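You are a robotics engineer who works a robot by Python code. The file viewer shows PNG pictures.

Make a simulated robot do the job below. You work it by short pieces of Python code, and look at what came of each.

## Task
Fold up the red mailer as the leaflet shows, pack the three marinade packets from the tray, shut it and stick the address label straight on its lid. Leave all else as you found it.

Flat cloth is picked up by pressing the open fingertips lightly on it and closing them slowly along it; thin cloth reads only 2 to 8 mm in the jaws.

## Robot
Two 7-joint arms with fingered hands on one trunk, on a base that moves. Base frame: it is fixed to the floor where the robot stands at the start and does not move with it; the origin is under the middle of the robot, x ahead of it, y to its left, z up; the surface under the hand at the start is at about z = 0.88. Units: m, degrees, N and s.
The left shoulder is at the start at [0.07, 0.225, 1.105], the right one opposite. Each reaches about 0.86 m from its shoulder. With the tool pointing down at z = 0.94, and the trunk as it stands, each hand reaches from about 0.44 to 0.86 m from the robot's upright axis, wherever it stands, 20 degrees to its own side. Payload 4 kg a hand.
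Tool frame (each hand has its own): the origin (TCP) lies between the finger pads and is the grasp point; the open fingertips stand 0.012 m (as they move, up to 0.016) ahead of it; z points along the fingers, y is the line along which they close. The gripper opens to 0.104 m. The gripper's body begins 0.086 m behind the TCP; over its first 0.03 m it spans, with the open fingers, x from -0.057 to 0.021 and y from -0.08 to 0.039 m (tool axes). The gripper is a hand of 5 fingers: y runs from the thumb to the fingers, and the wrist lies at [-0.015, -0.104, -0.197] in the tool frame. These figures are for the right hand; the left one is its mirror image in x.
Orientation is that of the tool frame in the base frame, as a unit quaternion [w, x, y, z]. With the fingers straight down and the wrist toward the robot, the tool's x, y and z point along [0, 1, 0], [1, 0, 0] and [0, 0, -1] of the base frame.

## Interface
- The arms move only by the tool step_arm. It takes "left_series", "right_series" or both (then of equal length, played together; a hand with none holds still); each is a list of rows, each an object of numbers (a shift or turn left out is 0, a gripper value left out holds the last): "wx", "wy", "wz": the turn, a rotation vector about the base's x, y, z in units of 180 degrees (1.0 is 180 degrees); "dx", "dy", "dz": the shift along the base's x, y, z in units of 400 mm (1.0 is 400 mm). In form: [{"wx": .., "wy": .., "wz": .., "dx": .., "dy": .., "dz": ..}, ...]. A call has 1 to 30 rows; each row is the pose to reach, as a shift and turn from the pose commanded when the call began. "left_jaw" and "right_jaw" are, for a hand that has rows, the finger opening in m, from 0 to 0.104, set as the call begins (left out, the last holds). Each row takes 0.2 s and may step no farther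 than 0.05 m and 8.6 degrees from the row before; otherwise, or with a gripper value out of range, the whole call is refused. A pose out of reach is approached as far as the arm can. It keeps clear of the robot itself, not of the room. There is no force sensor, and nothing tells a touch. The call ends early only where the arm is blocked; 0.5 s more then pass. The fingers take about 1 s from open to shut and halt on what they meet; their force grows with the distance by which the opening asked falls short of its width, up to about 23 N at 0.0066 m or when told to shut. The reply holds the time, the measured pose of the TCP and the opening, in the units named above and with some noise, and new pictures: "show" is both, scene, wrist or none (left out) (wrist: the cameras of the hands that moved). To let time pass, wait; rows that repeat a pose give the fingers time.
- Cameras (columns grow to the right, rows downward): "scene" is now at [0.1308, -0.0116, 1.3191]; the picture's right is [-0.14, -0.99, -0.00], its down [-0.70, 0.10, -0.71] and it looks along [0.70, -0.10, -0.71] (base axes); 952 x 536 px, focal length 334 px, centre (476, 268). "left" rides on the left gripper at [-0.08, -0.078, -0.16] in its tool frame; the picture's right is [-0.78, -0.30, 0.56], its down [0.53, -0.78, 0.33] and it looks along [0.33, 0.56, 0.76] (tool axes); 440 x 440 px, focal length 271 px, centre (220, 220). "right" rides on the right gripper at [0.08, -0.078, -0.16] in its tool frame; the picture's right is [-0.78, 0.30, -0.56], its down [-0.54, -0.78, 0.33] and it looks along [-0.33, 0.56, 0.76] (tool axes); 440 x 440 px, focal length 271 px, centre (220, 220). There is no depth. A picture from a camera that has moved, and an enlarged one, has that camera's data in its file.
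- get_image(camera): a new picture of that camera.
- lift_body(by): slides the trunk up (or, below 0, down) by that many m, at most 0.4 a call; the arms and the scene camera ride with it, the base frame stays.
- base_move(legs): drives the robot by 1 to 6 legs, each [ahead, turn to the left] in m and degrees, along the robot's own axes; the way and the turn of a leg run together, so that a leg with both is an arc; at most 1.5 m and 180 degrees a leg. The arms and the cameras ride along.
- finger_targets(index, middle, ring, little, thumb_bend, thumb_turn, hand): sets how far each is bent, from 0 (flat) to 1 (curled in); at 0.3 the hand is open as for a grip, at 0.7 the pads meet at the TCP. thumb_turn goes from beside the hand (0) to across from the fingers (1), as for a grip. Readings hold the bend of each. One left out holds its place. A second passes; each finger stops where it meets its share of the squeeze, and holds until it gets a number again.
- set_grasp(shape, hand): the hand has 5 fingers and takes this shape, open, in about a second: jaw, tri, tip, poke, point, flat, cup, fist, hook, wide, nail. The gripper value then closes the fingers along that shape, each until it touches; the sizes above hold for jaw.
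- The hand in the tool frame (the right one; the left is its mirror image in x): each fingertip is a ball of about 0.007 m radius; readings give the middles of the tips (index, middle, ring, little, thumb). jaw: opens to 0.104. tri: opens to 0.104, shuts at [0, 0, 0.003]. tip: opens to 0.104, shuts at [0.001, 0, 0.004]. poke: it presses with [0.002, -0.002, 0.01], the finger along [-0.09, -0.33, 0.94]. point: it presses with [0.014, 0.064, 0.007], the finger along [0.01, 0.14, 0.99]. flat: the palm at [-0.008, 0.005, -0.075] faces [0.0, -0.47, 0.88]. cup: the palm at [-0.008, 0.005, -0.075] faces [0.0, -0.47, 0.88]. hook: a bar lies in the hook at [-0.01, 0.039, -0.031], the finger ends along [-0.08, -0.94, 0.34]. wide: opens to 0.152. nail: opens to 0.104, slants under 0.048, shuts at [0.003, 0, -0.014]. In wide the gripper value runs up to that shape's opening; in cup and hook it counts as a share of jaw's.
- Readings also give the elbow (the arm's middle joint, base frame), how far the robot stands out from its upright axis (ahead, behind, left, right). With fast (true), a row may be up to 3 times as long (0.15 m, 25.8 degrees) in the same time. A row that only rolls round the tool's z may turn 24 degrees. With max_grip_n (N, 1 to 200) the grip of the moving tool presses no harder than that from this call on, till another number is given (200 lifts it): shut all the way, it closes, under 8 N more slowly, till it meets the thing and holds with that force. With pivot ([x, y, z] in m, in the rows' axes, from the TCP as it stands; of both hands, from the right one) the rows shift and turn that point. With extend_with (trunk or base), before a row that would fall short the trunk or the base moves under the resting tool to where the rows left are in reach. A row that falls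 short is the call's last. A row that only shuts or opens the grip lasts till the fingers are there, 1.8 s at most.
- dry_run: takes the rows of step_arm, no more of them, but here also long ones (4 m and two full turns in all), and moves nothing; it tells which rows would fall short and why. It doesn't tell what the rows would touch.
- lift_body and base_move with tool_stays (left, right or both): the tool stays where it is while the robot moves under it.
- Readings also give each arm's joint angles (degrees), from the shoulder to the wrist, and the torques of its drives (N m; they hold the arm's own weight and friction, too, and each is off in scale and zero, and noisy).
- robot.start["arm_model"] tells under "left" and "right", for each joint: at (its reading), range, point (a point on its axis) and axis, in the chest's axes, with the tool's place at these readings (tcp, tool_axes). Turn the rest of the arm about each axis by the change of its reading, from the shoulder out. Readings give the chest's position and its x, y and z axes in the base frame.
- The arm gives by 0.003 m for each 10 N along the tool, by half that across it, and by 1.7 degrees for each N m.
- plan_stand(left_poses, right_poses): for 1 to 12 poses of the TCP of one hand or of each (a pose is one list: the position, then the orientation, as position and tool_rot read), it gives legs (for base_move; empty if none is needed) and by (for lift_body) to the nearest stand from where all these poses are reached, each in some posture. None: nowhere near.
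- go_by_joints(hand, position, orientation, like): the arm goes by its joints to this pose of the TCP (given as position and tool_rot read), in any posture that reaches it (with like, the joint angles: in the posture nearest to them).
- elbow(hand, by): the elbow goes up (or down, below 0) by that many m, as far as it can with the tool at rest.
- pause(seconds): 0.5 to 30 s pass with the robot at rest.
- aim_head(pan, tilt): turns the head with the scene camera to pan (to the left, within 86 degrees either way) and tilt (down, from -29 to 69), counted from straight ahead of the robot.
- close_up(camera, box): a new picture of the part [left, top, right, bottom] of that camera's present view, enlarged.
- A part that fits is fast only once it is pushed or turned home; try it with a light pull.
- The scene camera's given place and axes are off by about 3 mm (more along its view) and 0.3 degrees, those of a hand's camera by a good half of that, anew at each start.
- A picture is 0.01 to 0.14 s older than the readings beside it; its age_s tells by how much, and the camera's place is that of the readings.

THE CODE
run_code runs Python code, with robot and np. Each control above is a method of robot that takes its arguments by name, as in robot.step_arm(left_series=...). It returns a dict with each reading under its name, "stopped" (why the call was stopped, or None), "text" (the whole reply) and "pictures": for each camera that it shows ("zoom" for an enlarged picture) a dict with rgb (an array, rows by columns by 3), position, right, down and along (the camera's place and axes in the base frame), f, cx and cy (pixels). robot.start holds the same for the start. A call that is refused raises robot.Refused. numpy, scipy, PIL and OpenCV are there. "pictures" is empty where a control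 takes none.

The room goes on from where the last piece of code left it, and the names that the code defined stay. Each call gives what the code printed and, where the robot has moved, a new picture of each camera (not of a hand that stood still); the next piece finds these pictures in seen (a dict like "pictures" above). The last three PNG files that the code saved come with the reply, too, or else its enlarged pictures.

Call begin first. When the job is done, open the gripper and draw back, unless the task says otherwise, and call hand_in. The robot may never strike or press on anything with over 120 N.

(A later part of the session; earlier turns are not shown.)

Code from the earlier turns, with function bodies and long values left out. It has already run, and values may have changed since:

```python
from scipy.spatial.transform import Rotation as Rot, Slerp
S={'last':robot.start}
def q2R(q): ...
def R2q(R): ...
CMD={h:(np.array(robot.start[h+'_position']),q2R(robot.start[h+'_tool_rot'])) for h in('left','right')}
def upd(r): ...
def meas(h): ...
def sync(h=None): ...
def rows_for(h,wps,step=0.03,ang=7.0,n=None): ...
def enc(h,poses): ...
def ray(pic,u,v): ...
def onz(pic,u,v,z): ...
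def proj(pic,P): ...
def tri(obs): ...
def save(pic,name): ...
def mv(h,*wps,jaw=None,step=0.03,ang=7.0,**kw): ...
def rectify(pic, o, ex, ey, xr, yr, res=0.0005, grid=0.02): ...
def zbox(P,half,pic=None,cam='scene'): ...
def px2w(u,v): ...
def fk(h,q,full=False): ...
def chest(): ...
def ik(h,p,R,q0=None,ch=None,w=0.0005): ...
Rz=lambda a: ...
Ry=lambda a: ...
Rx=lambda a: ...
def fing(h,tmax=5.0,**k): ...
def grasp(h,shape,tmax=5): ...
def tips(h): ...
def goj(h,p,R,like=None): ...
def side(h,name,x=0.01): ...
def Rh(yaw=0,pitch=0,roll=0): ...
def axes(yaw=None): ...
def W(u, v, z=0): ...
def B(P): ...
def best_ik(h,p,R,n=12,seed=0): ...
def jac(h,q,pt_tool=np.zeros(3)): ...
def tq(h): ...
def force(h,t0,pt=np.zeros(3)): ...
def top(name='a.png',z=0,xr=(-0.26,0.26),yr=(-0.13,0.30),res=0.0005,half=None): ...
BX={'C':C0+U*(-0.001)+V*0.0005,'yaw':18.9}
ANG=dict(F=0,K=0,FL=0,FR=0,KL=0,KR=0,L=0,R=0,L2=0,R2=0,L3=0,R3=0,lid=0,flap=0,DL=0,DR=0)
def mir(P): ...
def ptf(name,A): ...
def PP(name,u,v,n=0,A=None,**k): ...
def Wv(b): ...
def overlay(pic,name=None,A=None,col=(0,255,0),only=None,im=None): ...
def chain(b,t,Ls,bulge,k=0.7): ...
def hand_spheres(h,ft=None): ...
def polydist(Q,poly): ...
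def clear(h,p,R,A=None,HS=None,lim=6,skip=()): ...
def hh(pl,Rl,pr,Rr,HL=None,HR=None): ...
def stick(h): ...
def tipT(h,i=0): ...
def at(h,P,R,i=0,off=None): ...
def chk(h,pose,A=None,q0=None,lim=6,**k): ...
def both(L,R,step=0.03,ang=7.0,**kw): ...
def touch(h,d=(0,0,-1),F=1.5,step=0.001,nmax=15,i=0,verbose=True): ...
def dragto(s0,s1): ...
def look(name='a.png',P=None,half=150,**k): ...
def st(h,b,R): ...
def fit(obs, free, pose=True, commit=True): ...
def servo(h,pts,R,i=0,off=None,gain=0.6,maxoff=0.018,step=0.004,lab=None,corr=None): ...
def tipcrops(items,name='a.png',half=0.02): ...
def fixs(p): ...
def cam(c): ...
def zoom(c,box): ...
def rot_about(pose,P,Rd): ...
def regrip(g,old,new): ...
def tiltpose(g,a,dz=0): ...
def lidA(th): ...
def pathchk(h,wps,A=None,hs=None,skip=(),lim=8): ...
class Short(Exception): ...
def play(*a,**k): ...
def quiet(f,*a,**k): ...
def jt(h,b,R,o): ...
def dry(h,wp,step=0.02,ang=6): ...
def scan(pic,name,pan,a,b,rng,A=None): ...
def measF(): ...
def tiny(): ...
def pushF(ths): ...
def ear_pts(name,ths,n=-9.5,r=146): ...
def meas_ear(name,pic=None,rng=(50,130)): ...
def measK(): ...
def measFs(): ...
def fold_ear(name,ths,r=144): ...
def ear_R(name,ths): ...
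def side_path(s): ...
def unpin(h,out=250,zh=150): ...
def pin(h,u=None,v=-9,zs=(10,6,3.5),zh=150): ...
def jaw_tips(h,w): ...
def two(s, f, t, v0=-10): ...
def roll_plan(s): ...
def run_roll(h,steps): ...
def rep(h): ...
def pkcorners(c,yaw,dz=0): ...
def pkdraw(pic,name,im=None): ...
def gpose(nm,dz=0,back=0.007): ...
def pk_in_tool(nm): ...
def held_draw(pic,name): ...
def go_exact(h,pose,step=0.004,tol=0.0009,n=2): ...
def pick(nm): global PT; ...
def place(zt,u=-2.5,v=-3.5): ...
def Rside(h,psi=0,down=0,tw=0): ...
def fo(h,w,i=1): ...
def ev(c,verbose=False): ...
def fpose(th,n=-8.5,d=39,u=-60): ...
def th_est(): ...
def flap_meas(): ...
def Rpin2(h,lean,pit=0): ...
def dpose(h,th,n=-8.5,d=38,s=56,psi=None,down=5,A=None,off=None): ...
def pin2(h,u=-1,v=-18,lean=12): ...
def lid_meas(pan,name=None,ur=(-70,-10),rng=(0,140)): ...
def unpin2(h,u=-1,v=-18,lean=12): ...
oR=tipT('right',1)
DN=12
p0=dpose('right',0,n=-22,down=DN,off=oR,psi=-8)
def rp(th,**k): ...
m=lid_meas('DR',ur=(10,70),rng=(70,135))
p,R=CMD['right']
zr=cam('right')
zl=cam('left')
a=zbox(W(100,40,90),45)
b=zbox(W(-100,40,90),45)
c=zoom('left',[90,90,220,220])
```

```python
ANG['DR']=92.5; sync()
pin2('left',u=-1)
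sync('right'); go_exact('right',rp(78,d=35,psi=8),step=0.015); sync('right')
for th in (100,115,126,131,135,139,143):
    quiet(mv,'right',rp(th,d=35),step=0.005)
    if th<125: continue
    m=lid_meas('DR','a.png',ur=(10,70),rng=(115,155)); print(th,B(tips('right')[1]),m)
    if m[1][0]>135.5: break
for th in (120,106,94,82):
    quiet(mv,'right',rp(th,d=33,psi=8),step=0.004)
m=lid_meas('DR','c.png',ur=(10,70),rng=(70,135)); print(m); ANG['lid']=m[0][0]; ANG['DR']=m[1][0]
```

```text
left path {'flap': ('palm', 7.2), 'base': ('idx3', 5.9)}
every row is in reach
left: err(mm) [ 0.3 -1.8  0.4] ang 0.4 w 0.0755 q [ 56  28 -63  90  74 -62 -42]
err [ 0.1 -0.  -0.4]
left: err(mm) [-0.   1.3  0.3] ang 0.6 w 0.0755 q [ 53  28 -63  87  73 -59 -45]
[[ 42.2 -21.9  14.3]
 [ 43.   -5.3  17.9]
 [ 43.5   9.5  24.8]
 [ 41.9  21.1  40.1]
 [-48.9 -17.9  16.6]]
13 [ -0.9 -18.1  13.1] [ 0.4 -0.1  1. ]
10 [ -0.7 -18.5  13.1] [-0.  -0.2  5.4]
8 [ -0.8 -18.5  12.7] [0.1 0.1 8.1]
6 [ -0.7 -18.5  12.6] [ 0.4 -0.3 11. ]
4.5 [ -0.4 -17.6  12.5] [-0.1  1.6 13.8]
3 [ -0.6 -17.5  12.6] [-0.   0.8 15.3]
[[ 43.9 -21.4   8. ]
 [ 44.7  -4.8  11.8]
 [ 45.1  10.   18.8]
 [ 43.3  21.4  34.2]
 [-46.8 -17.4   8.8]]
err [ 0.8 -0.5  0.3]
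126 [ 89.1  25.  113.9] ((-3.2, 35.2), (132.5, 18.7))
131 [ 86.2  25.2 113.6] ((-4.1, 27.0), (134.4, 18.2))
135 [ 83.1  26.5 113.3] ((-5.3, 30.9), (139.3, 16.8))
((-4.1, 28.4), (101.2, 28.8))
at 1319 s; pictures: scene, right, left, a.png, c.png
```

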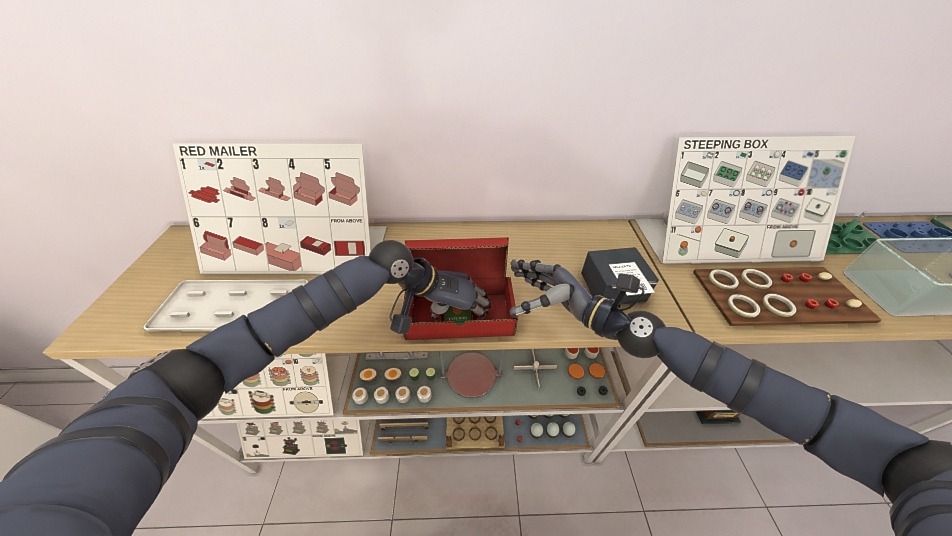

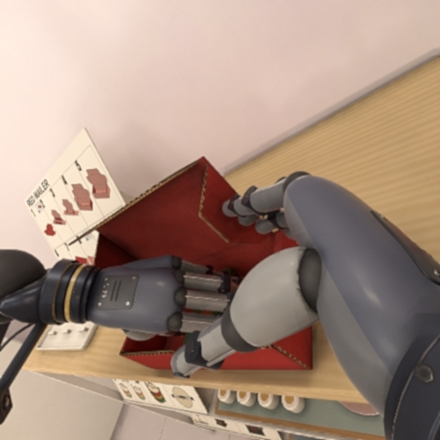

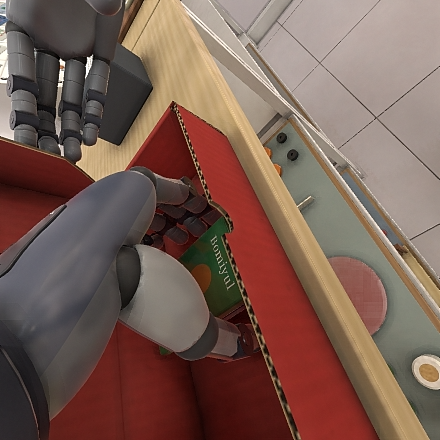

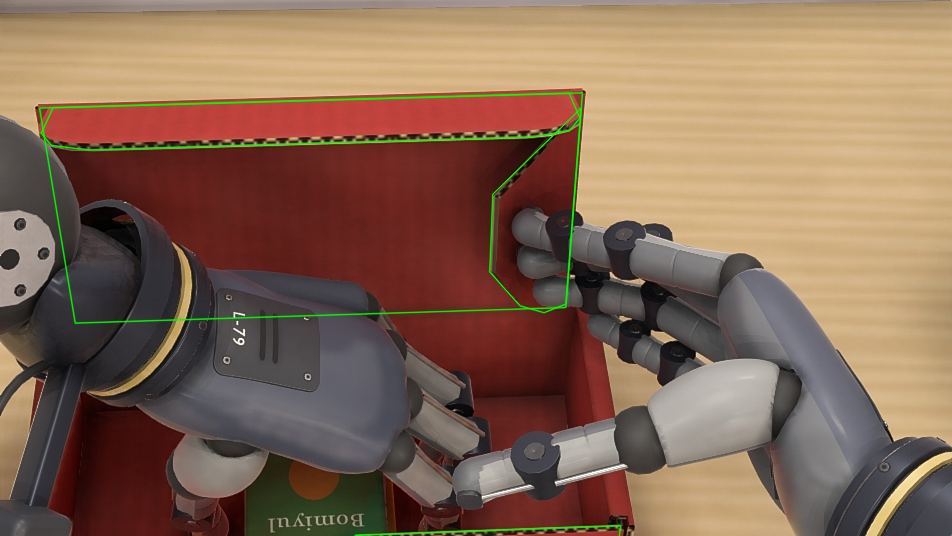

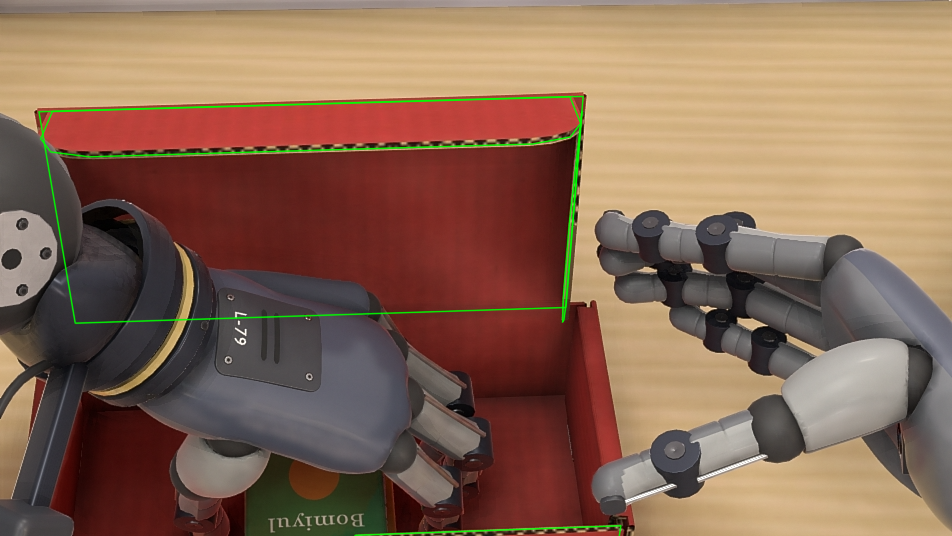

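```python
p,R=CMD['right']; mv('right',(p+[-0.03,-0.06,0.04],R),step=0.02)
unpin2('left')
mv('left',(W(-200,-50,150),Rside('left',0,50)),step=0.02)
grasp('left','wide'); r=upd(robot.pause(seconds=1)); sync('left')
WT={}
for w in (0.114,0.13,0.152):
    quiet(play,L=[CMD['left']]*4,lj=w); r=upd(robot.pause(seconds=1)); WT[w]=np.array(r['left_fingertips']); print(w,r['left_grip_width'],(WT[w]*1000).round(1).tolist())
overlay(cam('left'),'l.png')
```

```text
right: err(mm) [-0.3  0.1  0. ] ang 0.6 w 0.1028 q [ 25  62 -46 112 124  -8  18]
left: err(mm) [-0.   1.5  0. ] ang 0.5 w 0.0745 q [ 53  28 -63  87  73 -59 -45]
left path {'flap': ('palm', 7.9)}
every row is in reach
left: err(mm) [-0.9 -0.1  0. ] ang 0.4 w 0.0745 q [ 56  51 -52 111  88 -70 -41]
left: err(mm) [-0.4  0.9  0.1] ang 0.6 w 0.0745 q [ 36  72 -43 116  75 -40  54]
0.114 0.1142 [[-5.8, 63.2, -0.3], [11.5, 63.8, 1.3], [27.4, 65.4, -3.0], [42.9, 61.6, -23.3], [-0.1, -65.0, -1.3]]
0.13 0.1294 [[-6.5, 71.0, -5.0], [11.0, 73.1, -4.6], [27.0, 72.9, -7.9], [43.5, 66.6, -26.1], [0.3, -71.2, -6.0]]
0.152 0.1517 [[-5.9, 82.3, -13.7], [11.1, 83.2, -13.6], [28.1, 82.7, -17.5], [44.7, 76.4, -36.7], [-0.1, -83.9, -14.7]]
at 1339 s; pictures: scene, right, left, l.png
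```

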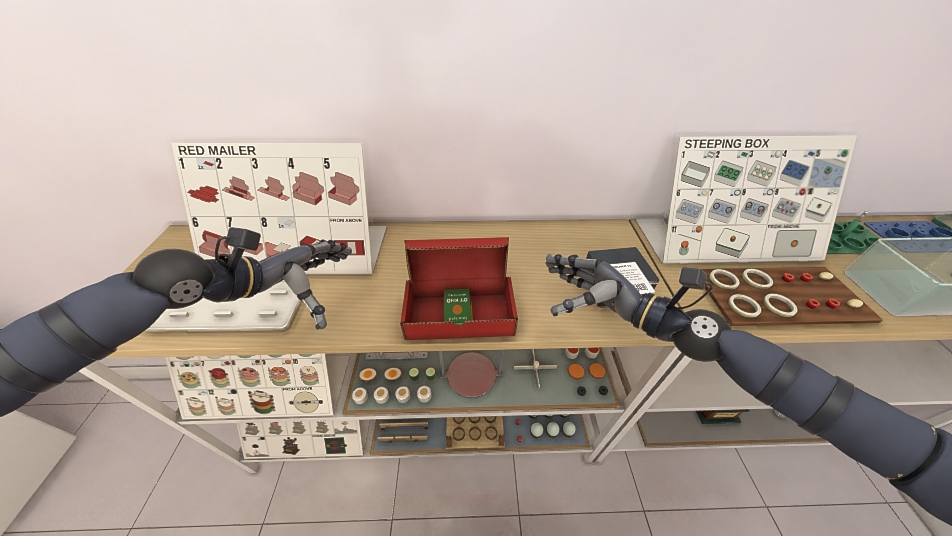

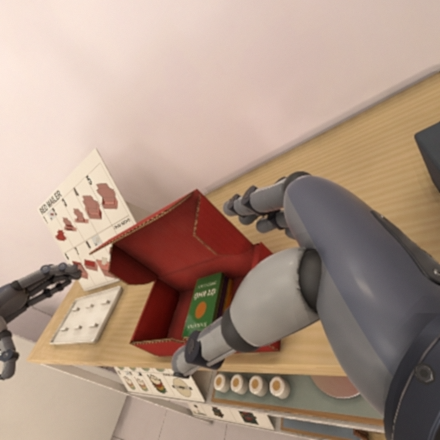

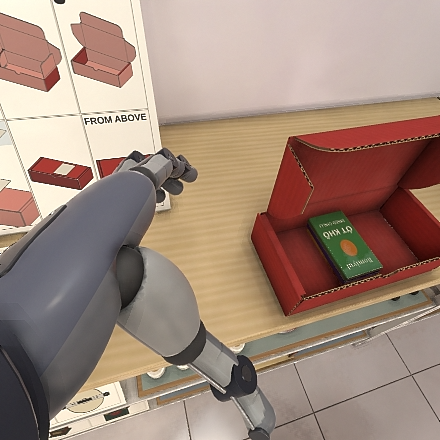

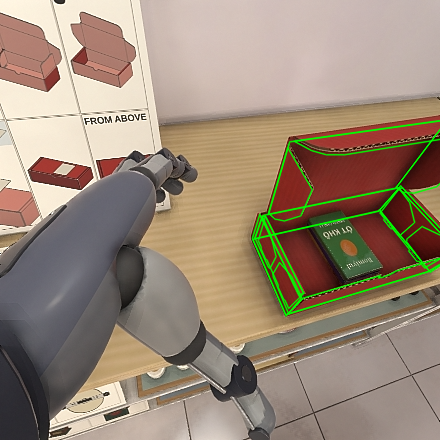

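```python
hsW=hand_spheres('left',WT[0.114]); hsW2=hand_spheres('left',WT[0.13])
def Bt(pose,T): return B(pose[0]+pose[1].apply(T))
for dn in (30,40,50):
    for u0,z0 in ((-92,30),(-95,25)):
        g=(W(u0,0,z0),Rside('left',0,dn))
        res={}
        for la in (-5,20,45,70,89):
            for k,(n,d) in clear('left',*g,A={'lid':la},HS=hsW,lim=12,skip=('FL','KL','L2','L3','base')).items():
                if k not in res or d<res[k][1]: res[k]=(n,d)
        print(dn,u0,z0,Bt(g,WT[0.114])[:,[0,2]].round().tolist(),res)
def lidang(phi): return 180-ANG['K']-phi
def cpose(phi,th,w,u0=-30,d=30,sf=None,nt=-9.0,nf=-8.4):
    A=dict(ANG,lid=lidang(phi),flap=th); D=w*1000+15.5
    t=PP('flap',u0,221+d,nt,A)
    ss=np.linspace(30,108,400); F=np.array([PP('lid',u0,112.5+s,nf,A) for s in ss]); e=np.abs(np.linalg.norm(F-t,axis=1)-D); i=e.argmin(); f=F[i]
    pit=-np.degrees(np.arctan2(f[2]-t[2],f[1]-t[1])); R=Rh(BX['yaw'],pit)
    return (Wv(t)-R.apply([0,-(w/2+0.0085),0.0034]),R),pit,ss[i]
hs38=hand_spheres('right',jaw_tips('right',0.038)); g=(W(-94,0,27),Rside('left',0,40))
for phi,th in ((34,72),(34,90),(34,107),(28,107),(23,107)):
    P,pit,sf=cpose(phi,th,0.038); print(phi,th,'pitch',round(pit),'sf',round(sf),clear('right',*P,A={'lid':lidang(phi),'flap':th},HS=hs38,lim=8),hh(*g,*P,HL=hsW,HR=hs38))
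```

```text
30 -92 30 [[-89.0, 35.0], [-97.0, 19.0], [-108.0, 8.0], [-134.0, 4.0], [-93.0, 31.0]] {'F': ('th2', -9.4), 'K': ('idx2', -7.6), 'L': ('idx2', -9.4), 'lid': ('idx2', 1.3), 'DL': ('idx2', -0.0), 'table': ('lit3', -0.5), 'flap': ('th3', -7.3)}
30 -95 25 [[-92.0, 30.0], [-100.0, 14.0], [-111.0, 3.0], [-137.0, -0.0], [-96.0, 26.0]] {'F': ('th3', -8.0), 'K': ('idx2', -6.6), 'L': ('th2', -9.9), 'lid': ('idx2', 7.0), 'DL': ('idx2', 3.2), 'table': ('lit3', -5.5), 'flap': ('th3', -7.6)}
40 -92 30 [[-88.0, 35.0], [-98.0, 20.0], [-112.0, 11.0], [-137.0, 12.0], [-93.0, 31.0]] {'F': ('th2', -9.3), 'K': ('idx2', -9.2), 'L': ('th2', -8.6), 'lid': ('idx2', -2.8), 'DL': ('idx2', -2.7), 'table': ('rng3', 5.9), 'flap': ('th3', -7.1)}
40 -95 25 [[-92.0, 30.0], [-101.0, 15.0], [-115.0, 6.0], [-140.0, 7.0], [-96.0, 26.0]] {'F': ('th2', -9.2), 'K': ('idx2', -7.6), 'L': ('th2', -9.0), 'lid': ('idx2', 2.7), 'DL': ('idx2', 0.9), 'table': ('rng3', 0.9), 'flap': ('th3', -7.6)}
50 -92 30 [[-88.0, 34.0], [-100.0, 22.0], [-115.0, 15.0], [-140.0, 20.0], [-93.0, 31.0]] {'F': ('th2', -9.3), 'K': ('idx2', -8.6), 'L': ('th2', -7.5), 'lid': ('idx2', -6.8), 'DL': ('idx2', -6.6), 'table': ('rng3', 9.7), 'flap': ('th3', -6.9)}
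50 -95 25 [[-91.0, 29.0], [-103.0, 17.0], [-118.0, 10.0], [-143.0, 15.0], [-96.0, 26.0]] {'F': ('th2', -9.4), 'K': ('idx2', -9.3), 'L': ('th2', -9.9), 'lid': ('idx2', -2.5), 'DL': ('idx2', -2.5), 'table': ('rng3', 4.7), 'flap': ('th3', -7.6)}
34 72 pitch -6 sf 85 {'lid': ('idx3', -0.5), 'flap': ('th3', -0.4)} (53.5, 'cam', 'cam')
34 90 pitch -12 sf 80 {'lid': ('idx3', -0.4), 'flap': ('th3', -0.4)} (50.3, 'cam', 'cam')
34 107 pitch -14 sf 72 {'lid': ('mid3', -0.4), 'flap': ('th3', -0.4)} (44.8, 'cam', 'cam')
28 107 pitch -20 sf 72 {'lid': ('idx3', -0.4), 'flap': ('th3', -0.4)} (51.3, 'cam', 'cam')
23 107 pitch -25 sf 72 {'F': ('th3', 3.6), 'lid': ('mid3', -0.4), 'flap': ('th3', -0.4)} (60.8, 'cam', 'cam')
at 1339 s; pictures: none, as the robot has not moved
```

```python
g=(W(-99,0,28),Rside('left',0,40)); hsW3=hand_spheres('left',WT[0.152])
for hs_ in (hsW2,hsW3):
    res={}
    for la in (-5,20,45,70,89):
        for k,(n,d) in clear('left',*g,A={'lid':la},HS=hs_,lim=12,skip=('FL','KL','L2','L3','base')).items():
            if k not in res or d<res[k][1]: res[k]=(n,d)
    print(res)
zt=g[1].apply([0,0,1])
wl=[(g[0]-zt*0.09+[-0.01,0,0.02],g[1]),(g[0]-zt*0.04,g[1]),g]
pathchk('left',wl); assert dry('left',wl)
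mv('left',*wl[:2],step=0.015); sync('left'); go_exact('left',g,step=0.008); sync('left')
print(B(tips('left')))
z=look('z.png',W(-60,0,50),90); overlay(cam('left'),'l.png')
```

```text
{'F': ('th3', -1.6), 'K': ('idx2', 2.4), 'L': ('th2', -3.9), 'lid': ('idx2', 8.0), 'DL': ('idx2', 8.7), 'table': ('lit3', 6.5), 'flap': ('th3', 2.5)}
{'F': ('th2', 8.9), 'L': ('th2', 6.6)}
left path {'L': ('th2', 6.6)}
every row is in reach
left: err(mm) [-1.5 -0.5 -0.4] ang 0.2 w 0.1517 q [ 33  53 -49  99  73 -28  46]
err [-1.5 -0.6  0.2]
[[-105.    80.7   42. ]
 [-115.8   81.7   29. ]
 [-129.8   81.3   18.5]
 [-155.2   75.    18.1]
 [-109.7  -84.7   36.7]]
at 1344 s; pictures: scene, left, z.png, l.png
```

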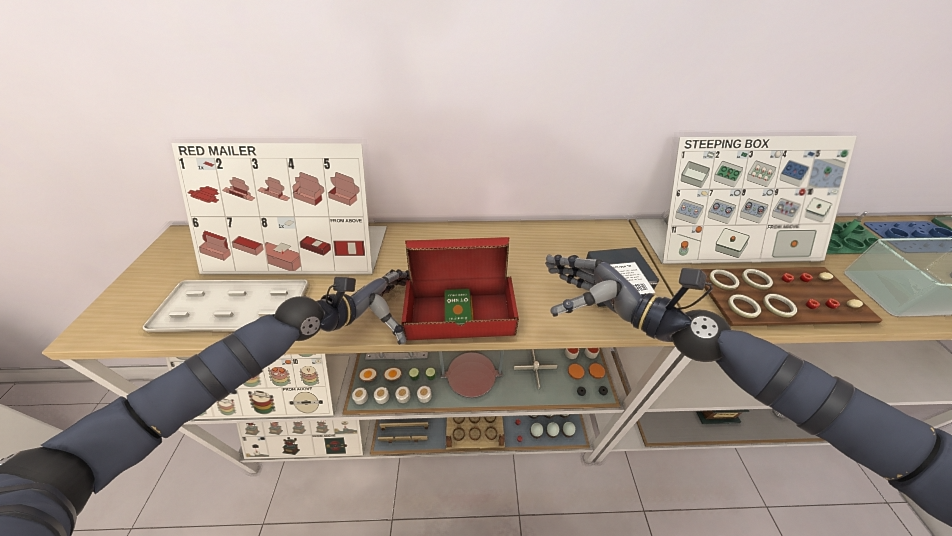

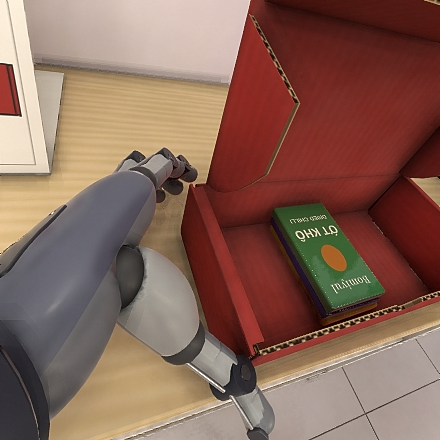

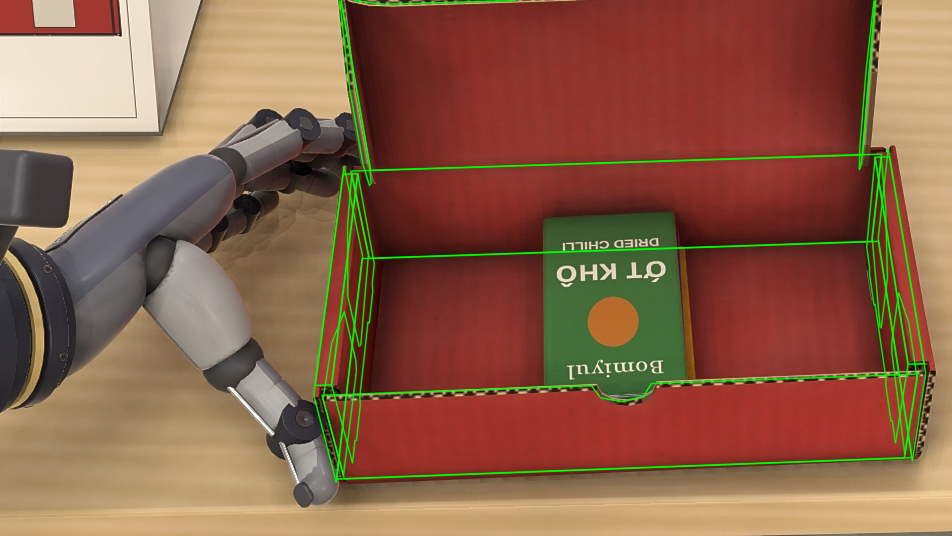

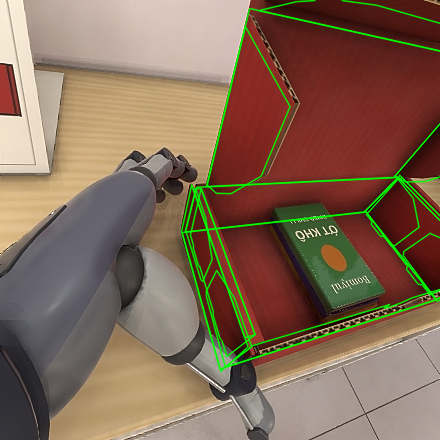

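```python
t0=tq('left')
for w in (0.138,0.128,0.120):
    r=quiet(play,L=[CMD['left']]*4,lj=w); r=upd(robot.pause(seconds=0.5)); print(w,r['left_grip_width'],B(tips('left')).round().tolist(),force('left',t0).round(1))
z=look('z.png',W(-20,0,70),100); overlay(cam('left'),'l.png')
```

```text
0.138 0.1387 [[-101.0, 73.0, 38.0], [-110.0, 74.0, 24.0], [-124.0, 75.0, 15.0], [-151.0, 71.0, 15.0], [-104.0, -79.0, 33.0]] [-0.9  0.8  0.5]
0.128 0.124 [[-98.0, 66.0, 35.0], [-106.0, 67.0, 21.0], [-117.0, 63.0, 9.0], [-144.0, 62.0, 10.0], [-102.0, -70.0, 30.0]] [-0.8  1.   0.6]
0.12 0.12 [[-96.0, 63.0, 34.0], [-106.0, 66.0, 20.0], [-117.0, 60.0, 7.0], [-142.0, 58.0, 9.0], [-101.0, -66.0, 29.0]] [-1.5  2.2  1.7]
at 1352 s; pictures: scene, left, z.png, l.png
```

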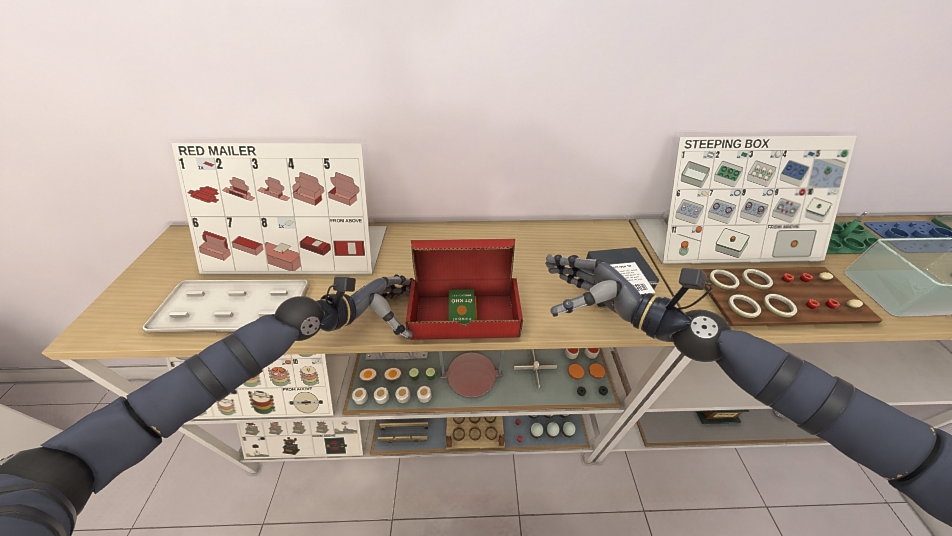

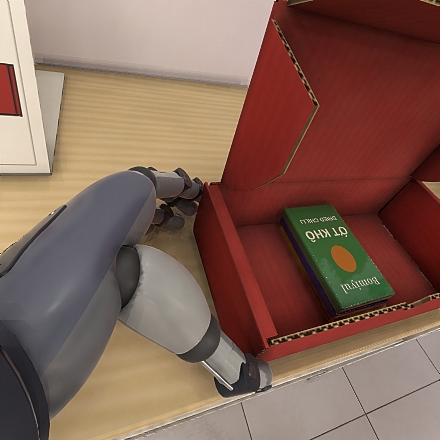

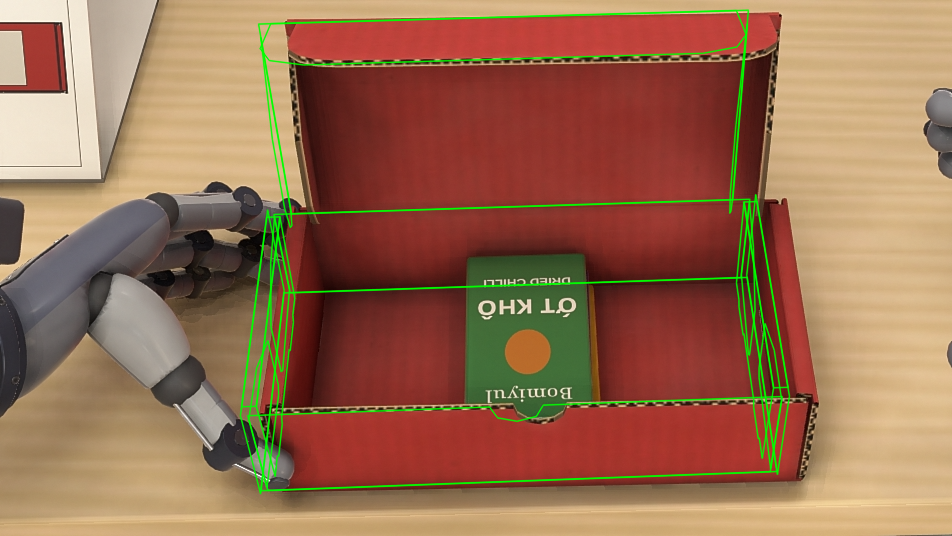

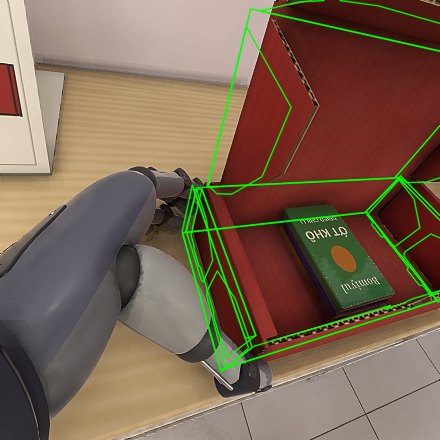

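```python
r=quiet(play,L=[CMD['left']]*4,lj=0.138); r=upd(robot.pause(seconds=0.5))
z=zbox(W(10,0,80),100); save(z['rgb'],'z0.png')
from scipy.optimize import minimize
def edge_pts(A=None,with_lid=True):
    A=A or ANG; P=[]
    for a,b in (((-105,-113),(-14,-113)),((14,-113),(105,-113))):
        P+=[PP('F',*(np.array(a)+(np.array(b)-a)*s),-1.2,A) for s in np.linspace(0,1,150)]
    return P
BX['C']=BX['C']+np.array([0,-0.011,0]); overlay(z,'z.png')
```

```text
at 1354 s; pictures: scene, left, z0.png, z.png
```

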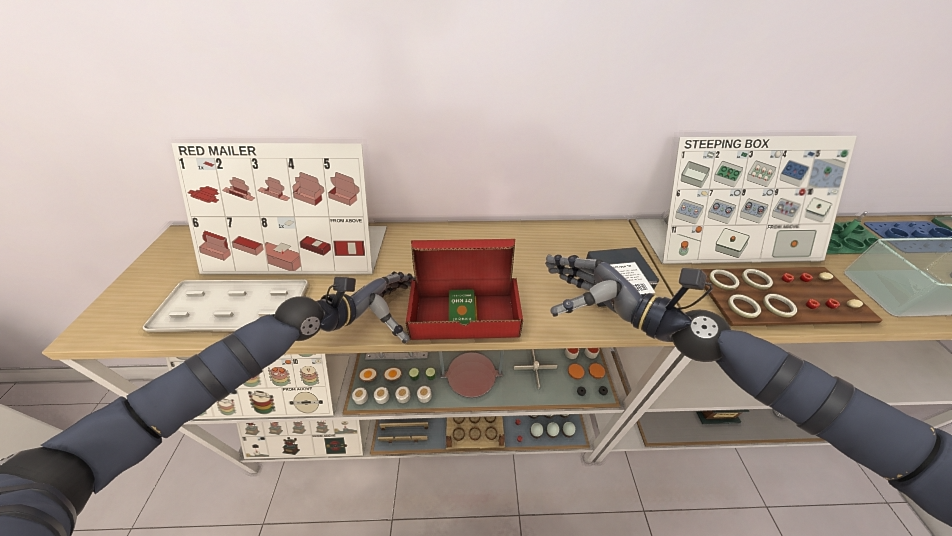

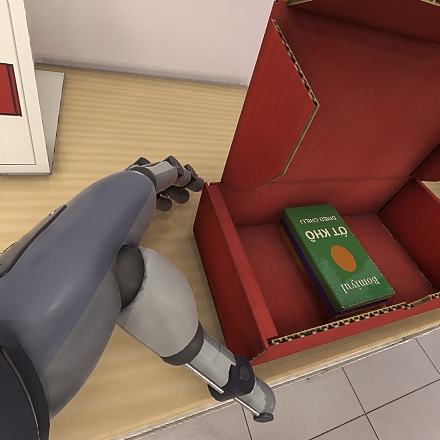

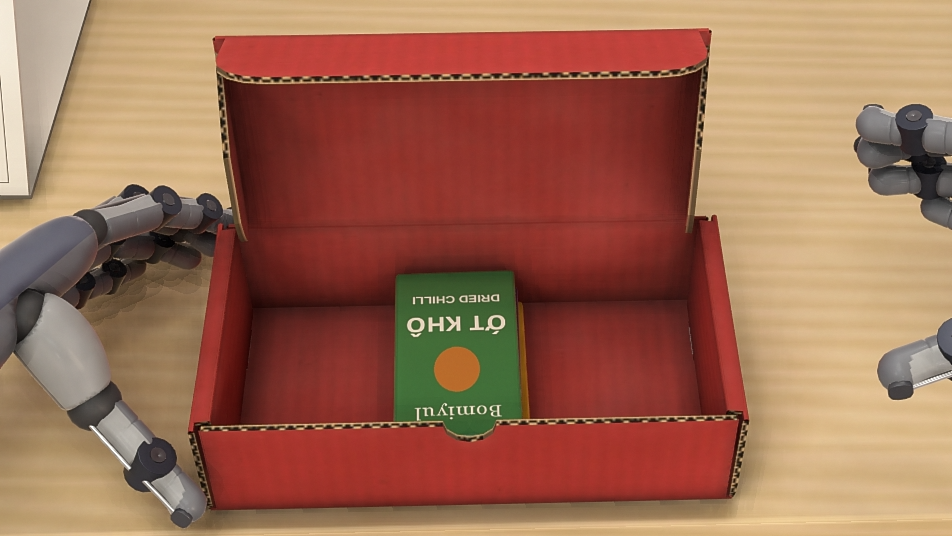

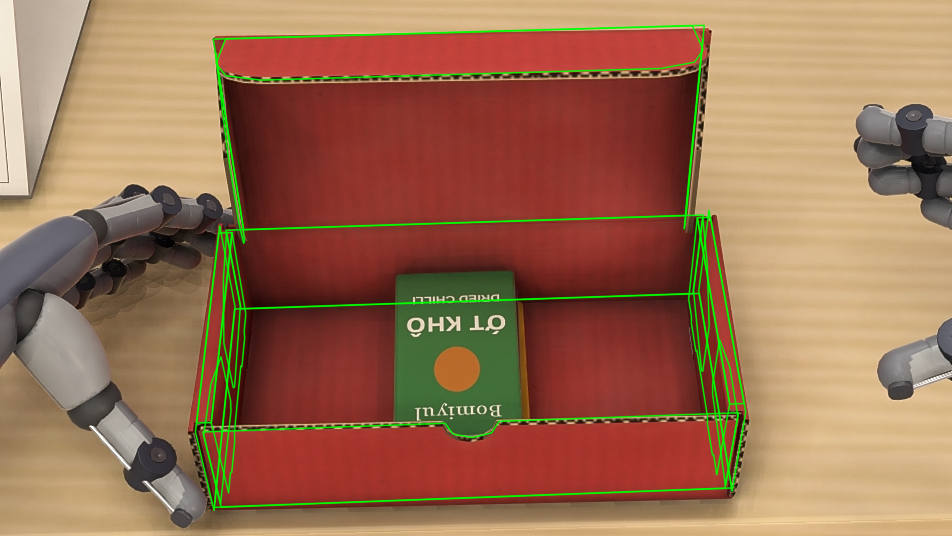

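```python
obs=[(z,'F',-109.5,-113,199,428),(z,'F',109.5,-113,738,417),(z,'F',-109.5,-56,212,508,-2.2),(z,'F',109.5,-56,729,497,-2.2),(z,'lid',-101.5,221,214,39),(z,'lid',101.5,221,710,31),(z,'K',0,112.5,463,224,0.3)]
fit(obs,['lid','F'])
print(B(meas('left')[0]),B(tips('left')).round().tolist())
sync('left'); g=(W(-97,-3,28),Rside('left',0,40))
r=quiet(play,L=[CMD['left']]*4,lj=0.143)
mv('left',g,step=0.004); print(B(meas('left')[0]))
t0=tq('left')
for w in (0.130,0.122,0.116):
    r=quiet(play,L=[CMD['left']]*4,lj=w); r=upd(robot.pause(seconds=0.5)); print(w,r['left_grip_width'],B(tips('left')).round().tolist(),force('left',t0).round(1))
z=look('z.png',W(10,0,80),100); overlay(cam('left'),'l.png')
```

```text
C [0.5197 0.0583 0.882 ] yaw 0.31 {'lid': -2.8, 'F': 89.9} res 5.9
[-109.1   -2.5   28.1] [[-112.0, 72.0, 38.0], [-122.0, 73.0, 25.0], [-136.0, 74.0, 15.0], [-163.0, 68.0, 15.0], [-114.0, -80.0, 33.0]]
left: err(mm) [ 1.8  0.5 -1. ] ang 0.6 w 0.1425 q [ 32  46 -50  96  63 -28  50]
[-97.5  -1.2  27. ]
0.13 0.1297 [[-98.0, 70.0, 35.0], [-107.0, 71.0, 21.0], [-122.0, 72.0, 12.0], [-147.0, 66.0, 12.0], [-102.0, -74.0, 31.0]] [-0.3  0.6  0.7]
0.122 0.1194 [[-96.0, 65.0, 34.0], [-106.0, 64.0, 20.0], [-117.0, 62.0, 8.0], [-142.0, 58.0, 7.0], [-100.0, -65.0, 28.0]] [ 0.8 -0.1  0.6]
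0.116 0.1187 [[-96.0, 66.0, 33.0], [-105.0, 64.0, 18.0], [-116.0, 61.0, 7.0], [-141.0, 58.0, 8.0], [-99.0, -66.0, 28.0]] [-0.8  1.4  1.7]
at 1363 s; pictures: scene, left, z.png, l.png
```

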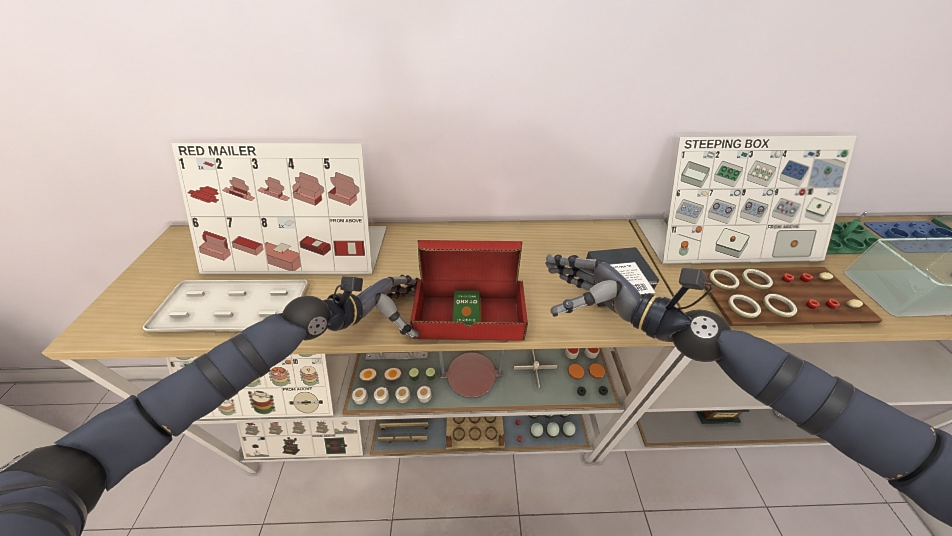

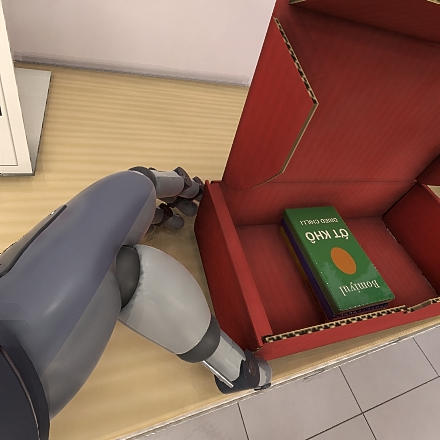

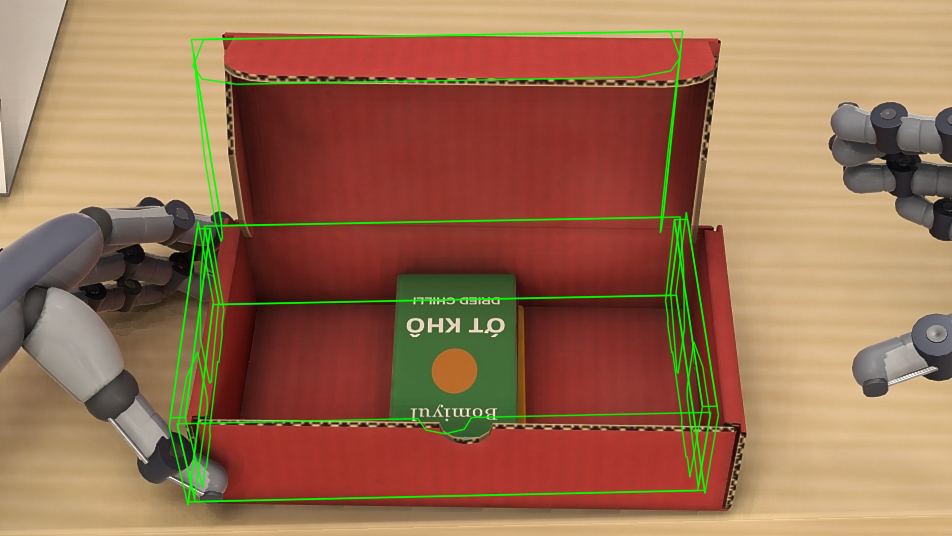

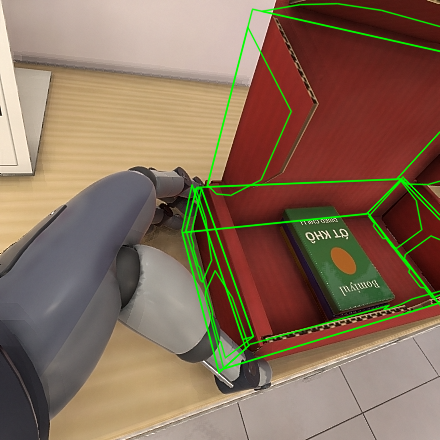

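```python
obs=[(z,'F',-109.5,-113,196,421),(z,'F',109.5,-113,735,428),(z,'F',109.5,-56,726,510,-2.2),(z,'lid',-101.5,221,224,35),(z,'lid',101.5,221,719,41),(z,'K',0,112.5,465,227,0.3),(z,'F',0,-102,466,441)]
fit(obs,['lid'])
overlay(z,'z.png')
oR=tipT('right',1)
def lpose(phi,s=88,n=-8.4,u=-35,pit=None,off=None):
    pit=np.interp(phi,[0,34,95],[-15,-6,8]) if pit is None else pit
    return at('right',Wv(PP('lid',u,112.5+s,n,lid=lidang(phi))),Rh(BX['yaw'],pit),off=oR if off is None else off)
for phi in (92,80,60,45,34):
    P=lpose(phi); print(phi,clear('right',*P,A={'lid':lidang(phi)},lim=10),hh(*meas('left'),*P))
p0=lpose(92,n=-20)
wr=[(W(130,-70,230),Rh(40,0,20)),(p0[0]+[-0.01,-0.02,0.075],p0[1]),(p0[0]+[0,0,0.05],p0[1]),p0]
pathchk('right',wr); print(dry('right',wr+[lpose(t) for t in (80,60,34)]))
```

```text
C [0.5167 0.0474 0.882 ] yaw -1.94 {'lid': -2.8} res 6.6
92 {'lid': ('idx2', -7.0), 'flap': ('idx2', -7.0)} (96.6, 'cam', 'cam')
80 {'lid': ('idx2', -3.5), 'flap': ('idx2', -3.5)} (86.9, 'cam', 'cam')
60 {'lid': ('idx3', -1.6), 'flap': ('idx2', 2.0)} (74.1, 'cam', 'cam')
45 {'lid': ('idx3', -1.0), 'flap': ('idx2', 5.3)} (68.9, 'cam', 'cam')
34 {'lid': ('idx3', -0.6), 'flap': ('idx2', 7.8)} (68.2, 'cam', 'cam')
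right path {'lid': ('idx2', 4.5), 'flap': ('idx2', 4.5)}
every row is in reach
True
at 1363 s; pictures: scene, z.png
```

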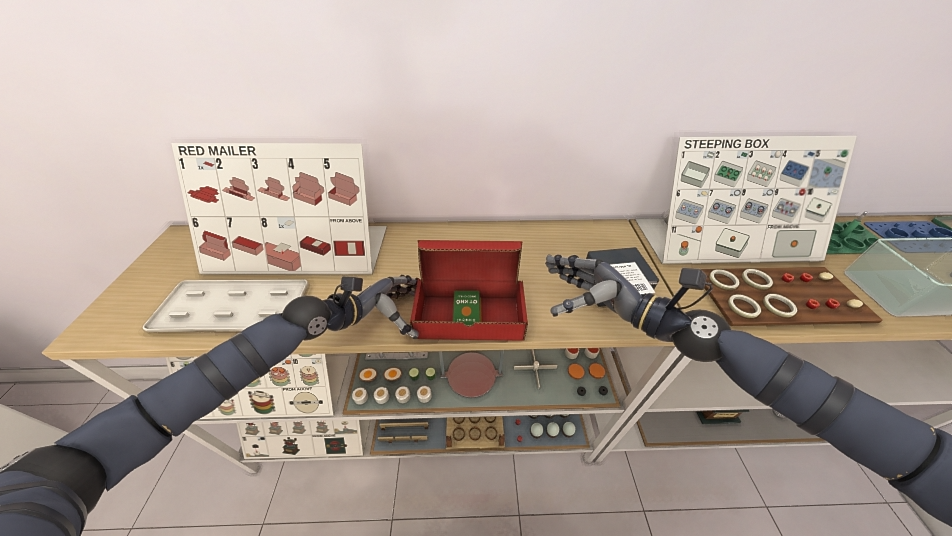

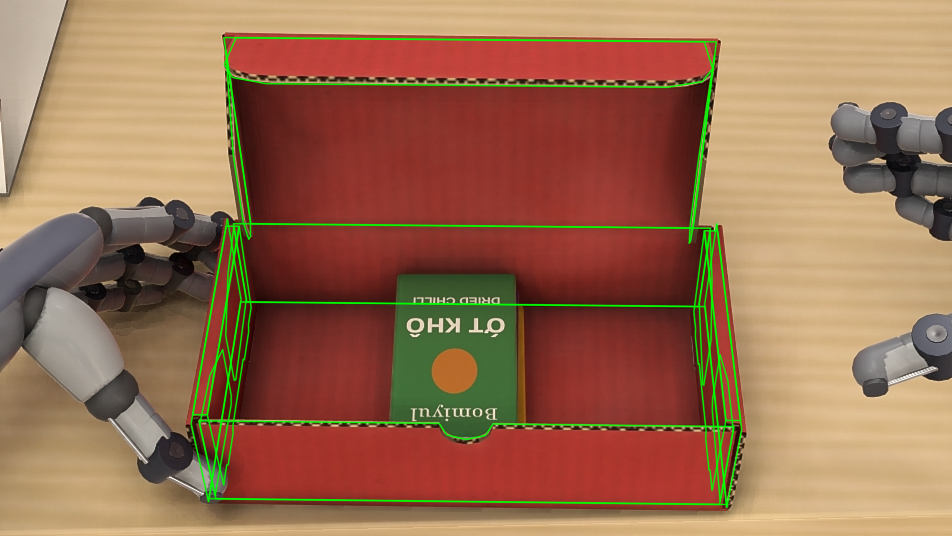

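```python
sync('right')
def lp(phi,n=-8.4): return lpose(phi,s=np.interp(phi,[34,92],[85,94]),n=n,pit=np.interp(phi,[34,92],[-6,12]))
p0=lp(92,-20)
wr=[(W(130,-70,230),Rh(40,0,20)),(p0[0]+[-0.01,-0.02,0.075],p0[1]),(p0[0]+[0,0,0.05],p0[1]),p0]
pathchk('right',wr); assert dry('right',wr+[lp(t) for t in (80,60,34)])
mv('right',*wr,step=0.02); go_exact('right',p0); sync('right')
t0=tq('right'); t0l=tq('left')
for phi in (90,82,74,66,58):
    quiet(mv,'right',lp(phi),step=0.005); print(phi,B(tips('right')[1]),force('right',t0,oR).round(1),force('left',t0l).round(1))
A=dict(ANG,lid=lidang(58))
overlay(cam('right'),'r.png',A=A,only=['lid','flap','DL','DR','F']); overlay(cam('left'),'l.png',A=A,only=['lid','flap','DL','DR','F'])
```

```text
right path {'lid': ('idx2', 7.3), 'flap': ('idx2', 7.3)}
every row is in reach
right: err(mm) [-1.7  0.8 -0.4] ang 0.1 w 0.1028 q [ 89   6 -88  75  65 -83  70]
err [-0.6 -0.4 -0.2]
90 [-35.4  64.7 149.8] [0.1 0.1 0.8] [ 0.2 -0.5 -0.7]
82 [-34.3  52.8 151.3] [-0.3 -0.1  1.4] [-1.3  0.3  0.9]
74 [-34.8  38.  147.5] [-0.1 -0.4  2.3] [-1.1  0.4  0.8]
66 [-34.8  27.5 145.8] [1.5 0.5 1.9] [-2.4  0.9  1.3]
58 [-34.7  15.8 137.9] [ 0.  -0.2  3.4] [-3.5  1.6  1.4]
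at 1375 s; pictures: scene, right, r.png, l.png
```

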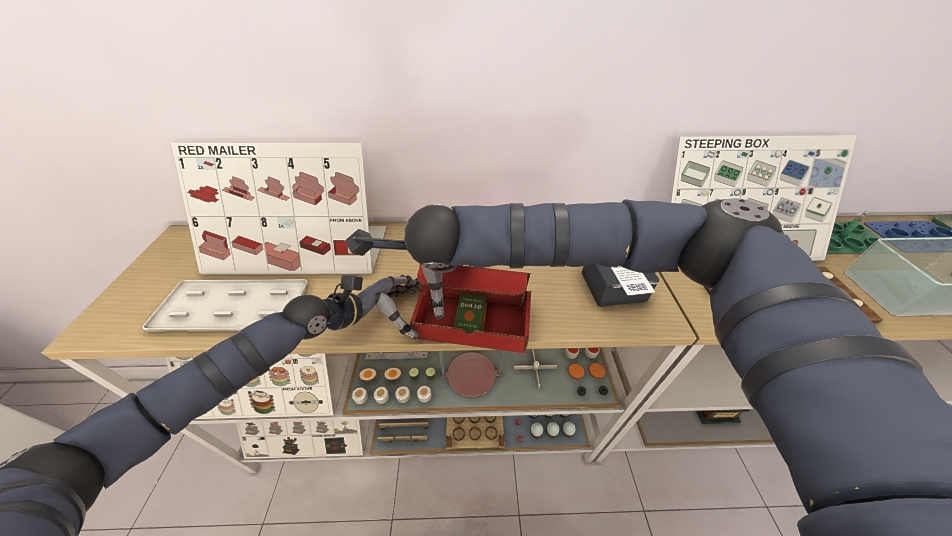

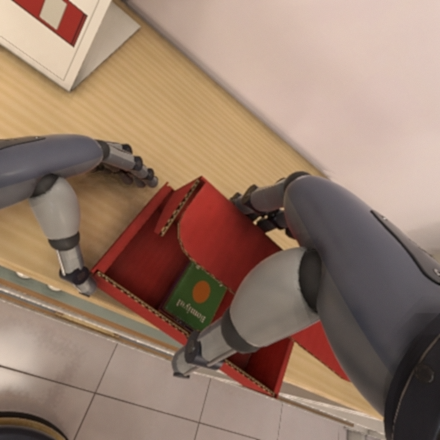

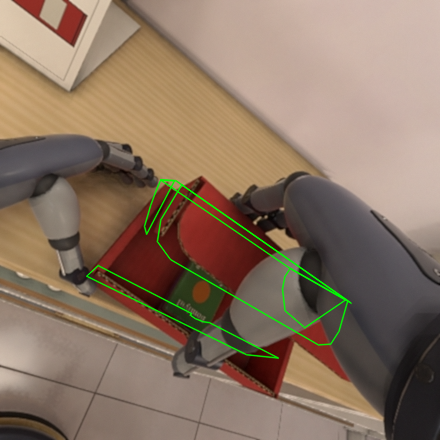

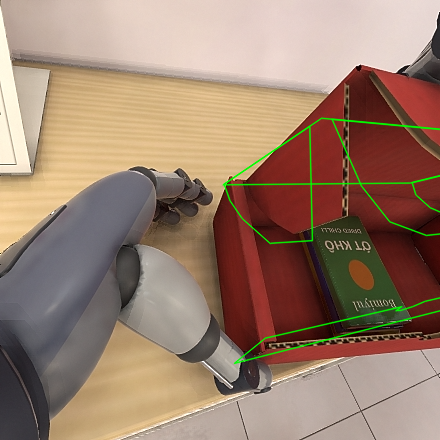

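```python
z=zbox(W(10,-20,50),100); save(z['rgb'],'z.png')
zr=zoom('right',[60,140,360,440]); save(zr['rgb'],'r.png')
print(B(tips('left')).round().tolist(),S['last']['left_grip_width'])
```

```text
[[-108.0, 63.0, 32.0], [-118.0, 63.0, 18.0], [-132.0, 61.0, 7.0], [-155.0, 58.0, 8.0], [-108.0, -68.0, 28.0]] 0.1169
at 1375 s; pictures: z.png, r.png
```

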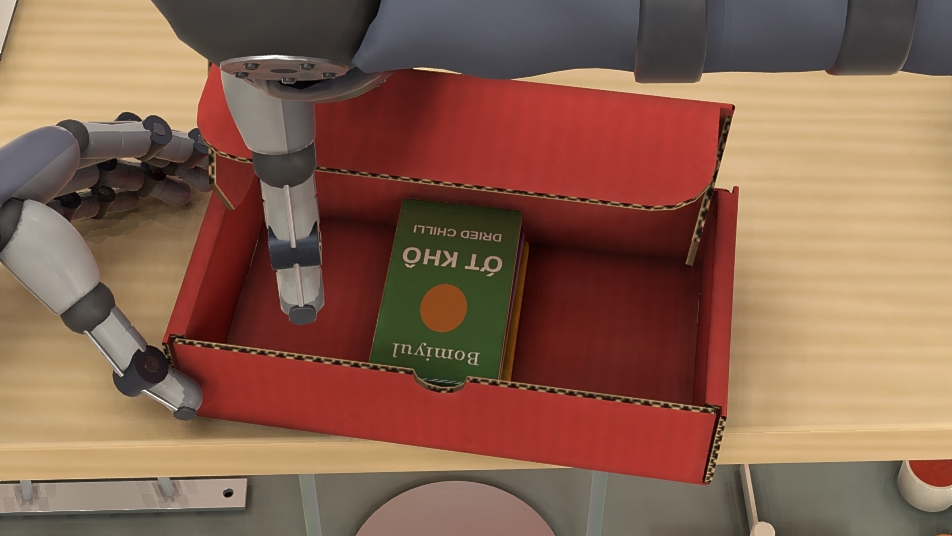

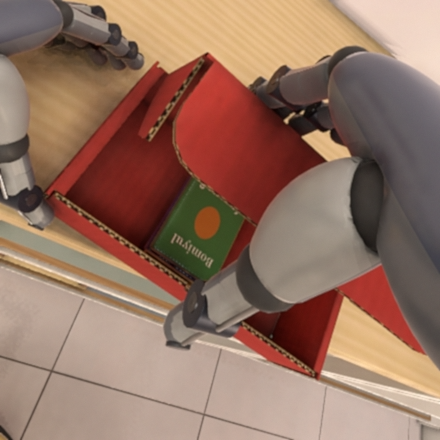

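```python
old=(BX['C'].copy(),BX['yaw'])
ANG['lid']=20
obs=[(z,'F',-109.5,-113,173,339),(z,'F',109.5,-113,716,410),(z,'F',109.5,-56,703,482,-2.2),(z,'lid',101.5,221,733,107),(z,'flap',77,271,668,209),(z,'F',0,-102,440,390)]
fit(obs,['lid']); overlay(z,'z0.png')
b=B(tips('right')[1]); print(b,[ (W(u,v,0)[:2]).round(3).tolist() for u,v in ((-112,-57),(112,-57))])
phi0=180-ANG['K']-ANG['lid']; s0=np.hypot(b[1]-56,b[2]-56); print(phi0,s0)
Rc=CMD['right'][1]; p=CMD['right'][0]; Uu,Vv=axes()
wp=[rot_about((p,Rc),W(0,56,56),Rot.from_rotvec(-Uu*np.radians(a)))[0] for a in (6,12,18,24,32)]
wp=[ (CMD['right'][0]+ (rot_about((tips('right')[1],Rc),W(0,56,56),Rot.from_rotvec(-Uu*np.radians(a)))[0]-tips('right')[1]),Rc) for a in (6,12,18,24,32)]
print([B(w[0]).round().tolist() for w in wp],B(p))
```

```text
C [0.4989 0.0395 0.882 ] yaw -9.66 {'lid': 23.3} res 9.2
[-47.3  27.2 137.9] [[0.462, 0.159], [0.424, -0.061]]
65.81259627322513 86.81618512696812
[[-50.0, -24.0, 144.0], [-50.0, -16.0, 146.0], [-50.0, -6.0, 146.0], [-50.0, 3.0, 146.0], [-50.0, 14.0, 144.0]] [-49.8 -33.2 141.3]
at 1375 s; pictures: z0.png
```

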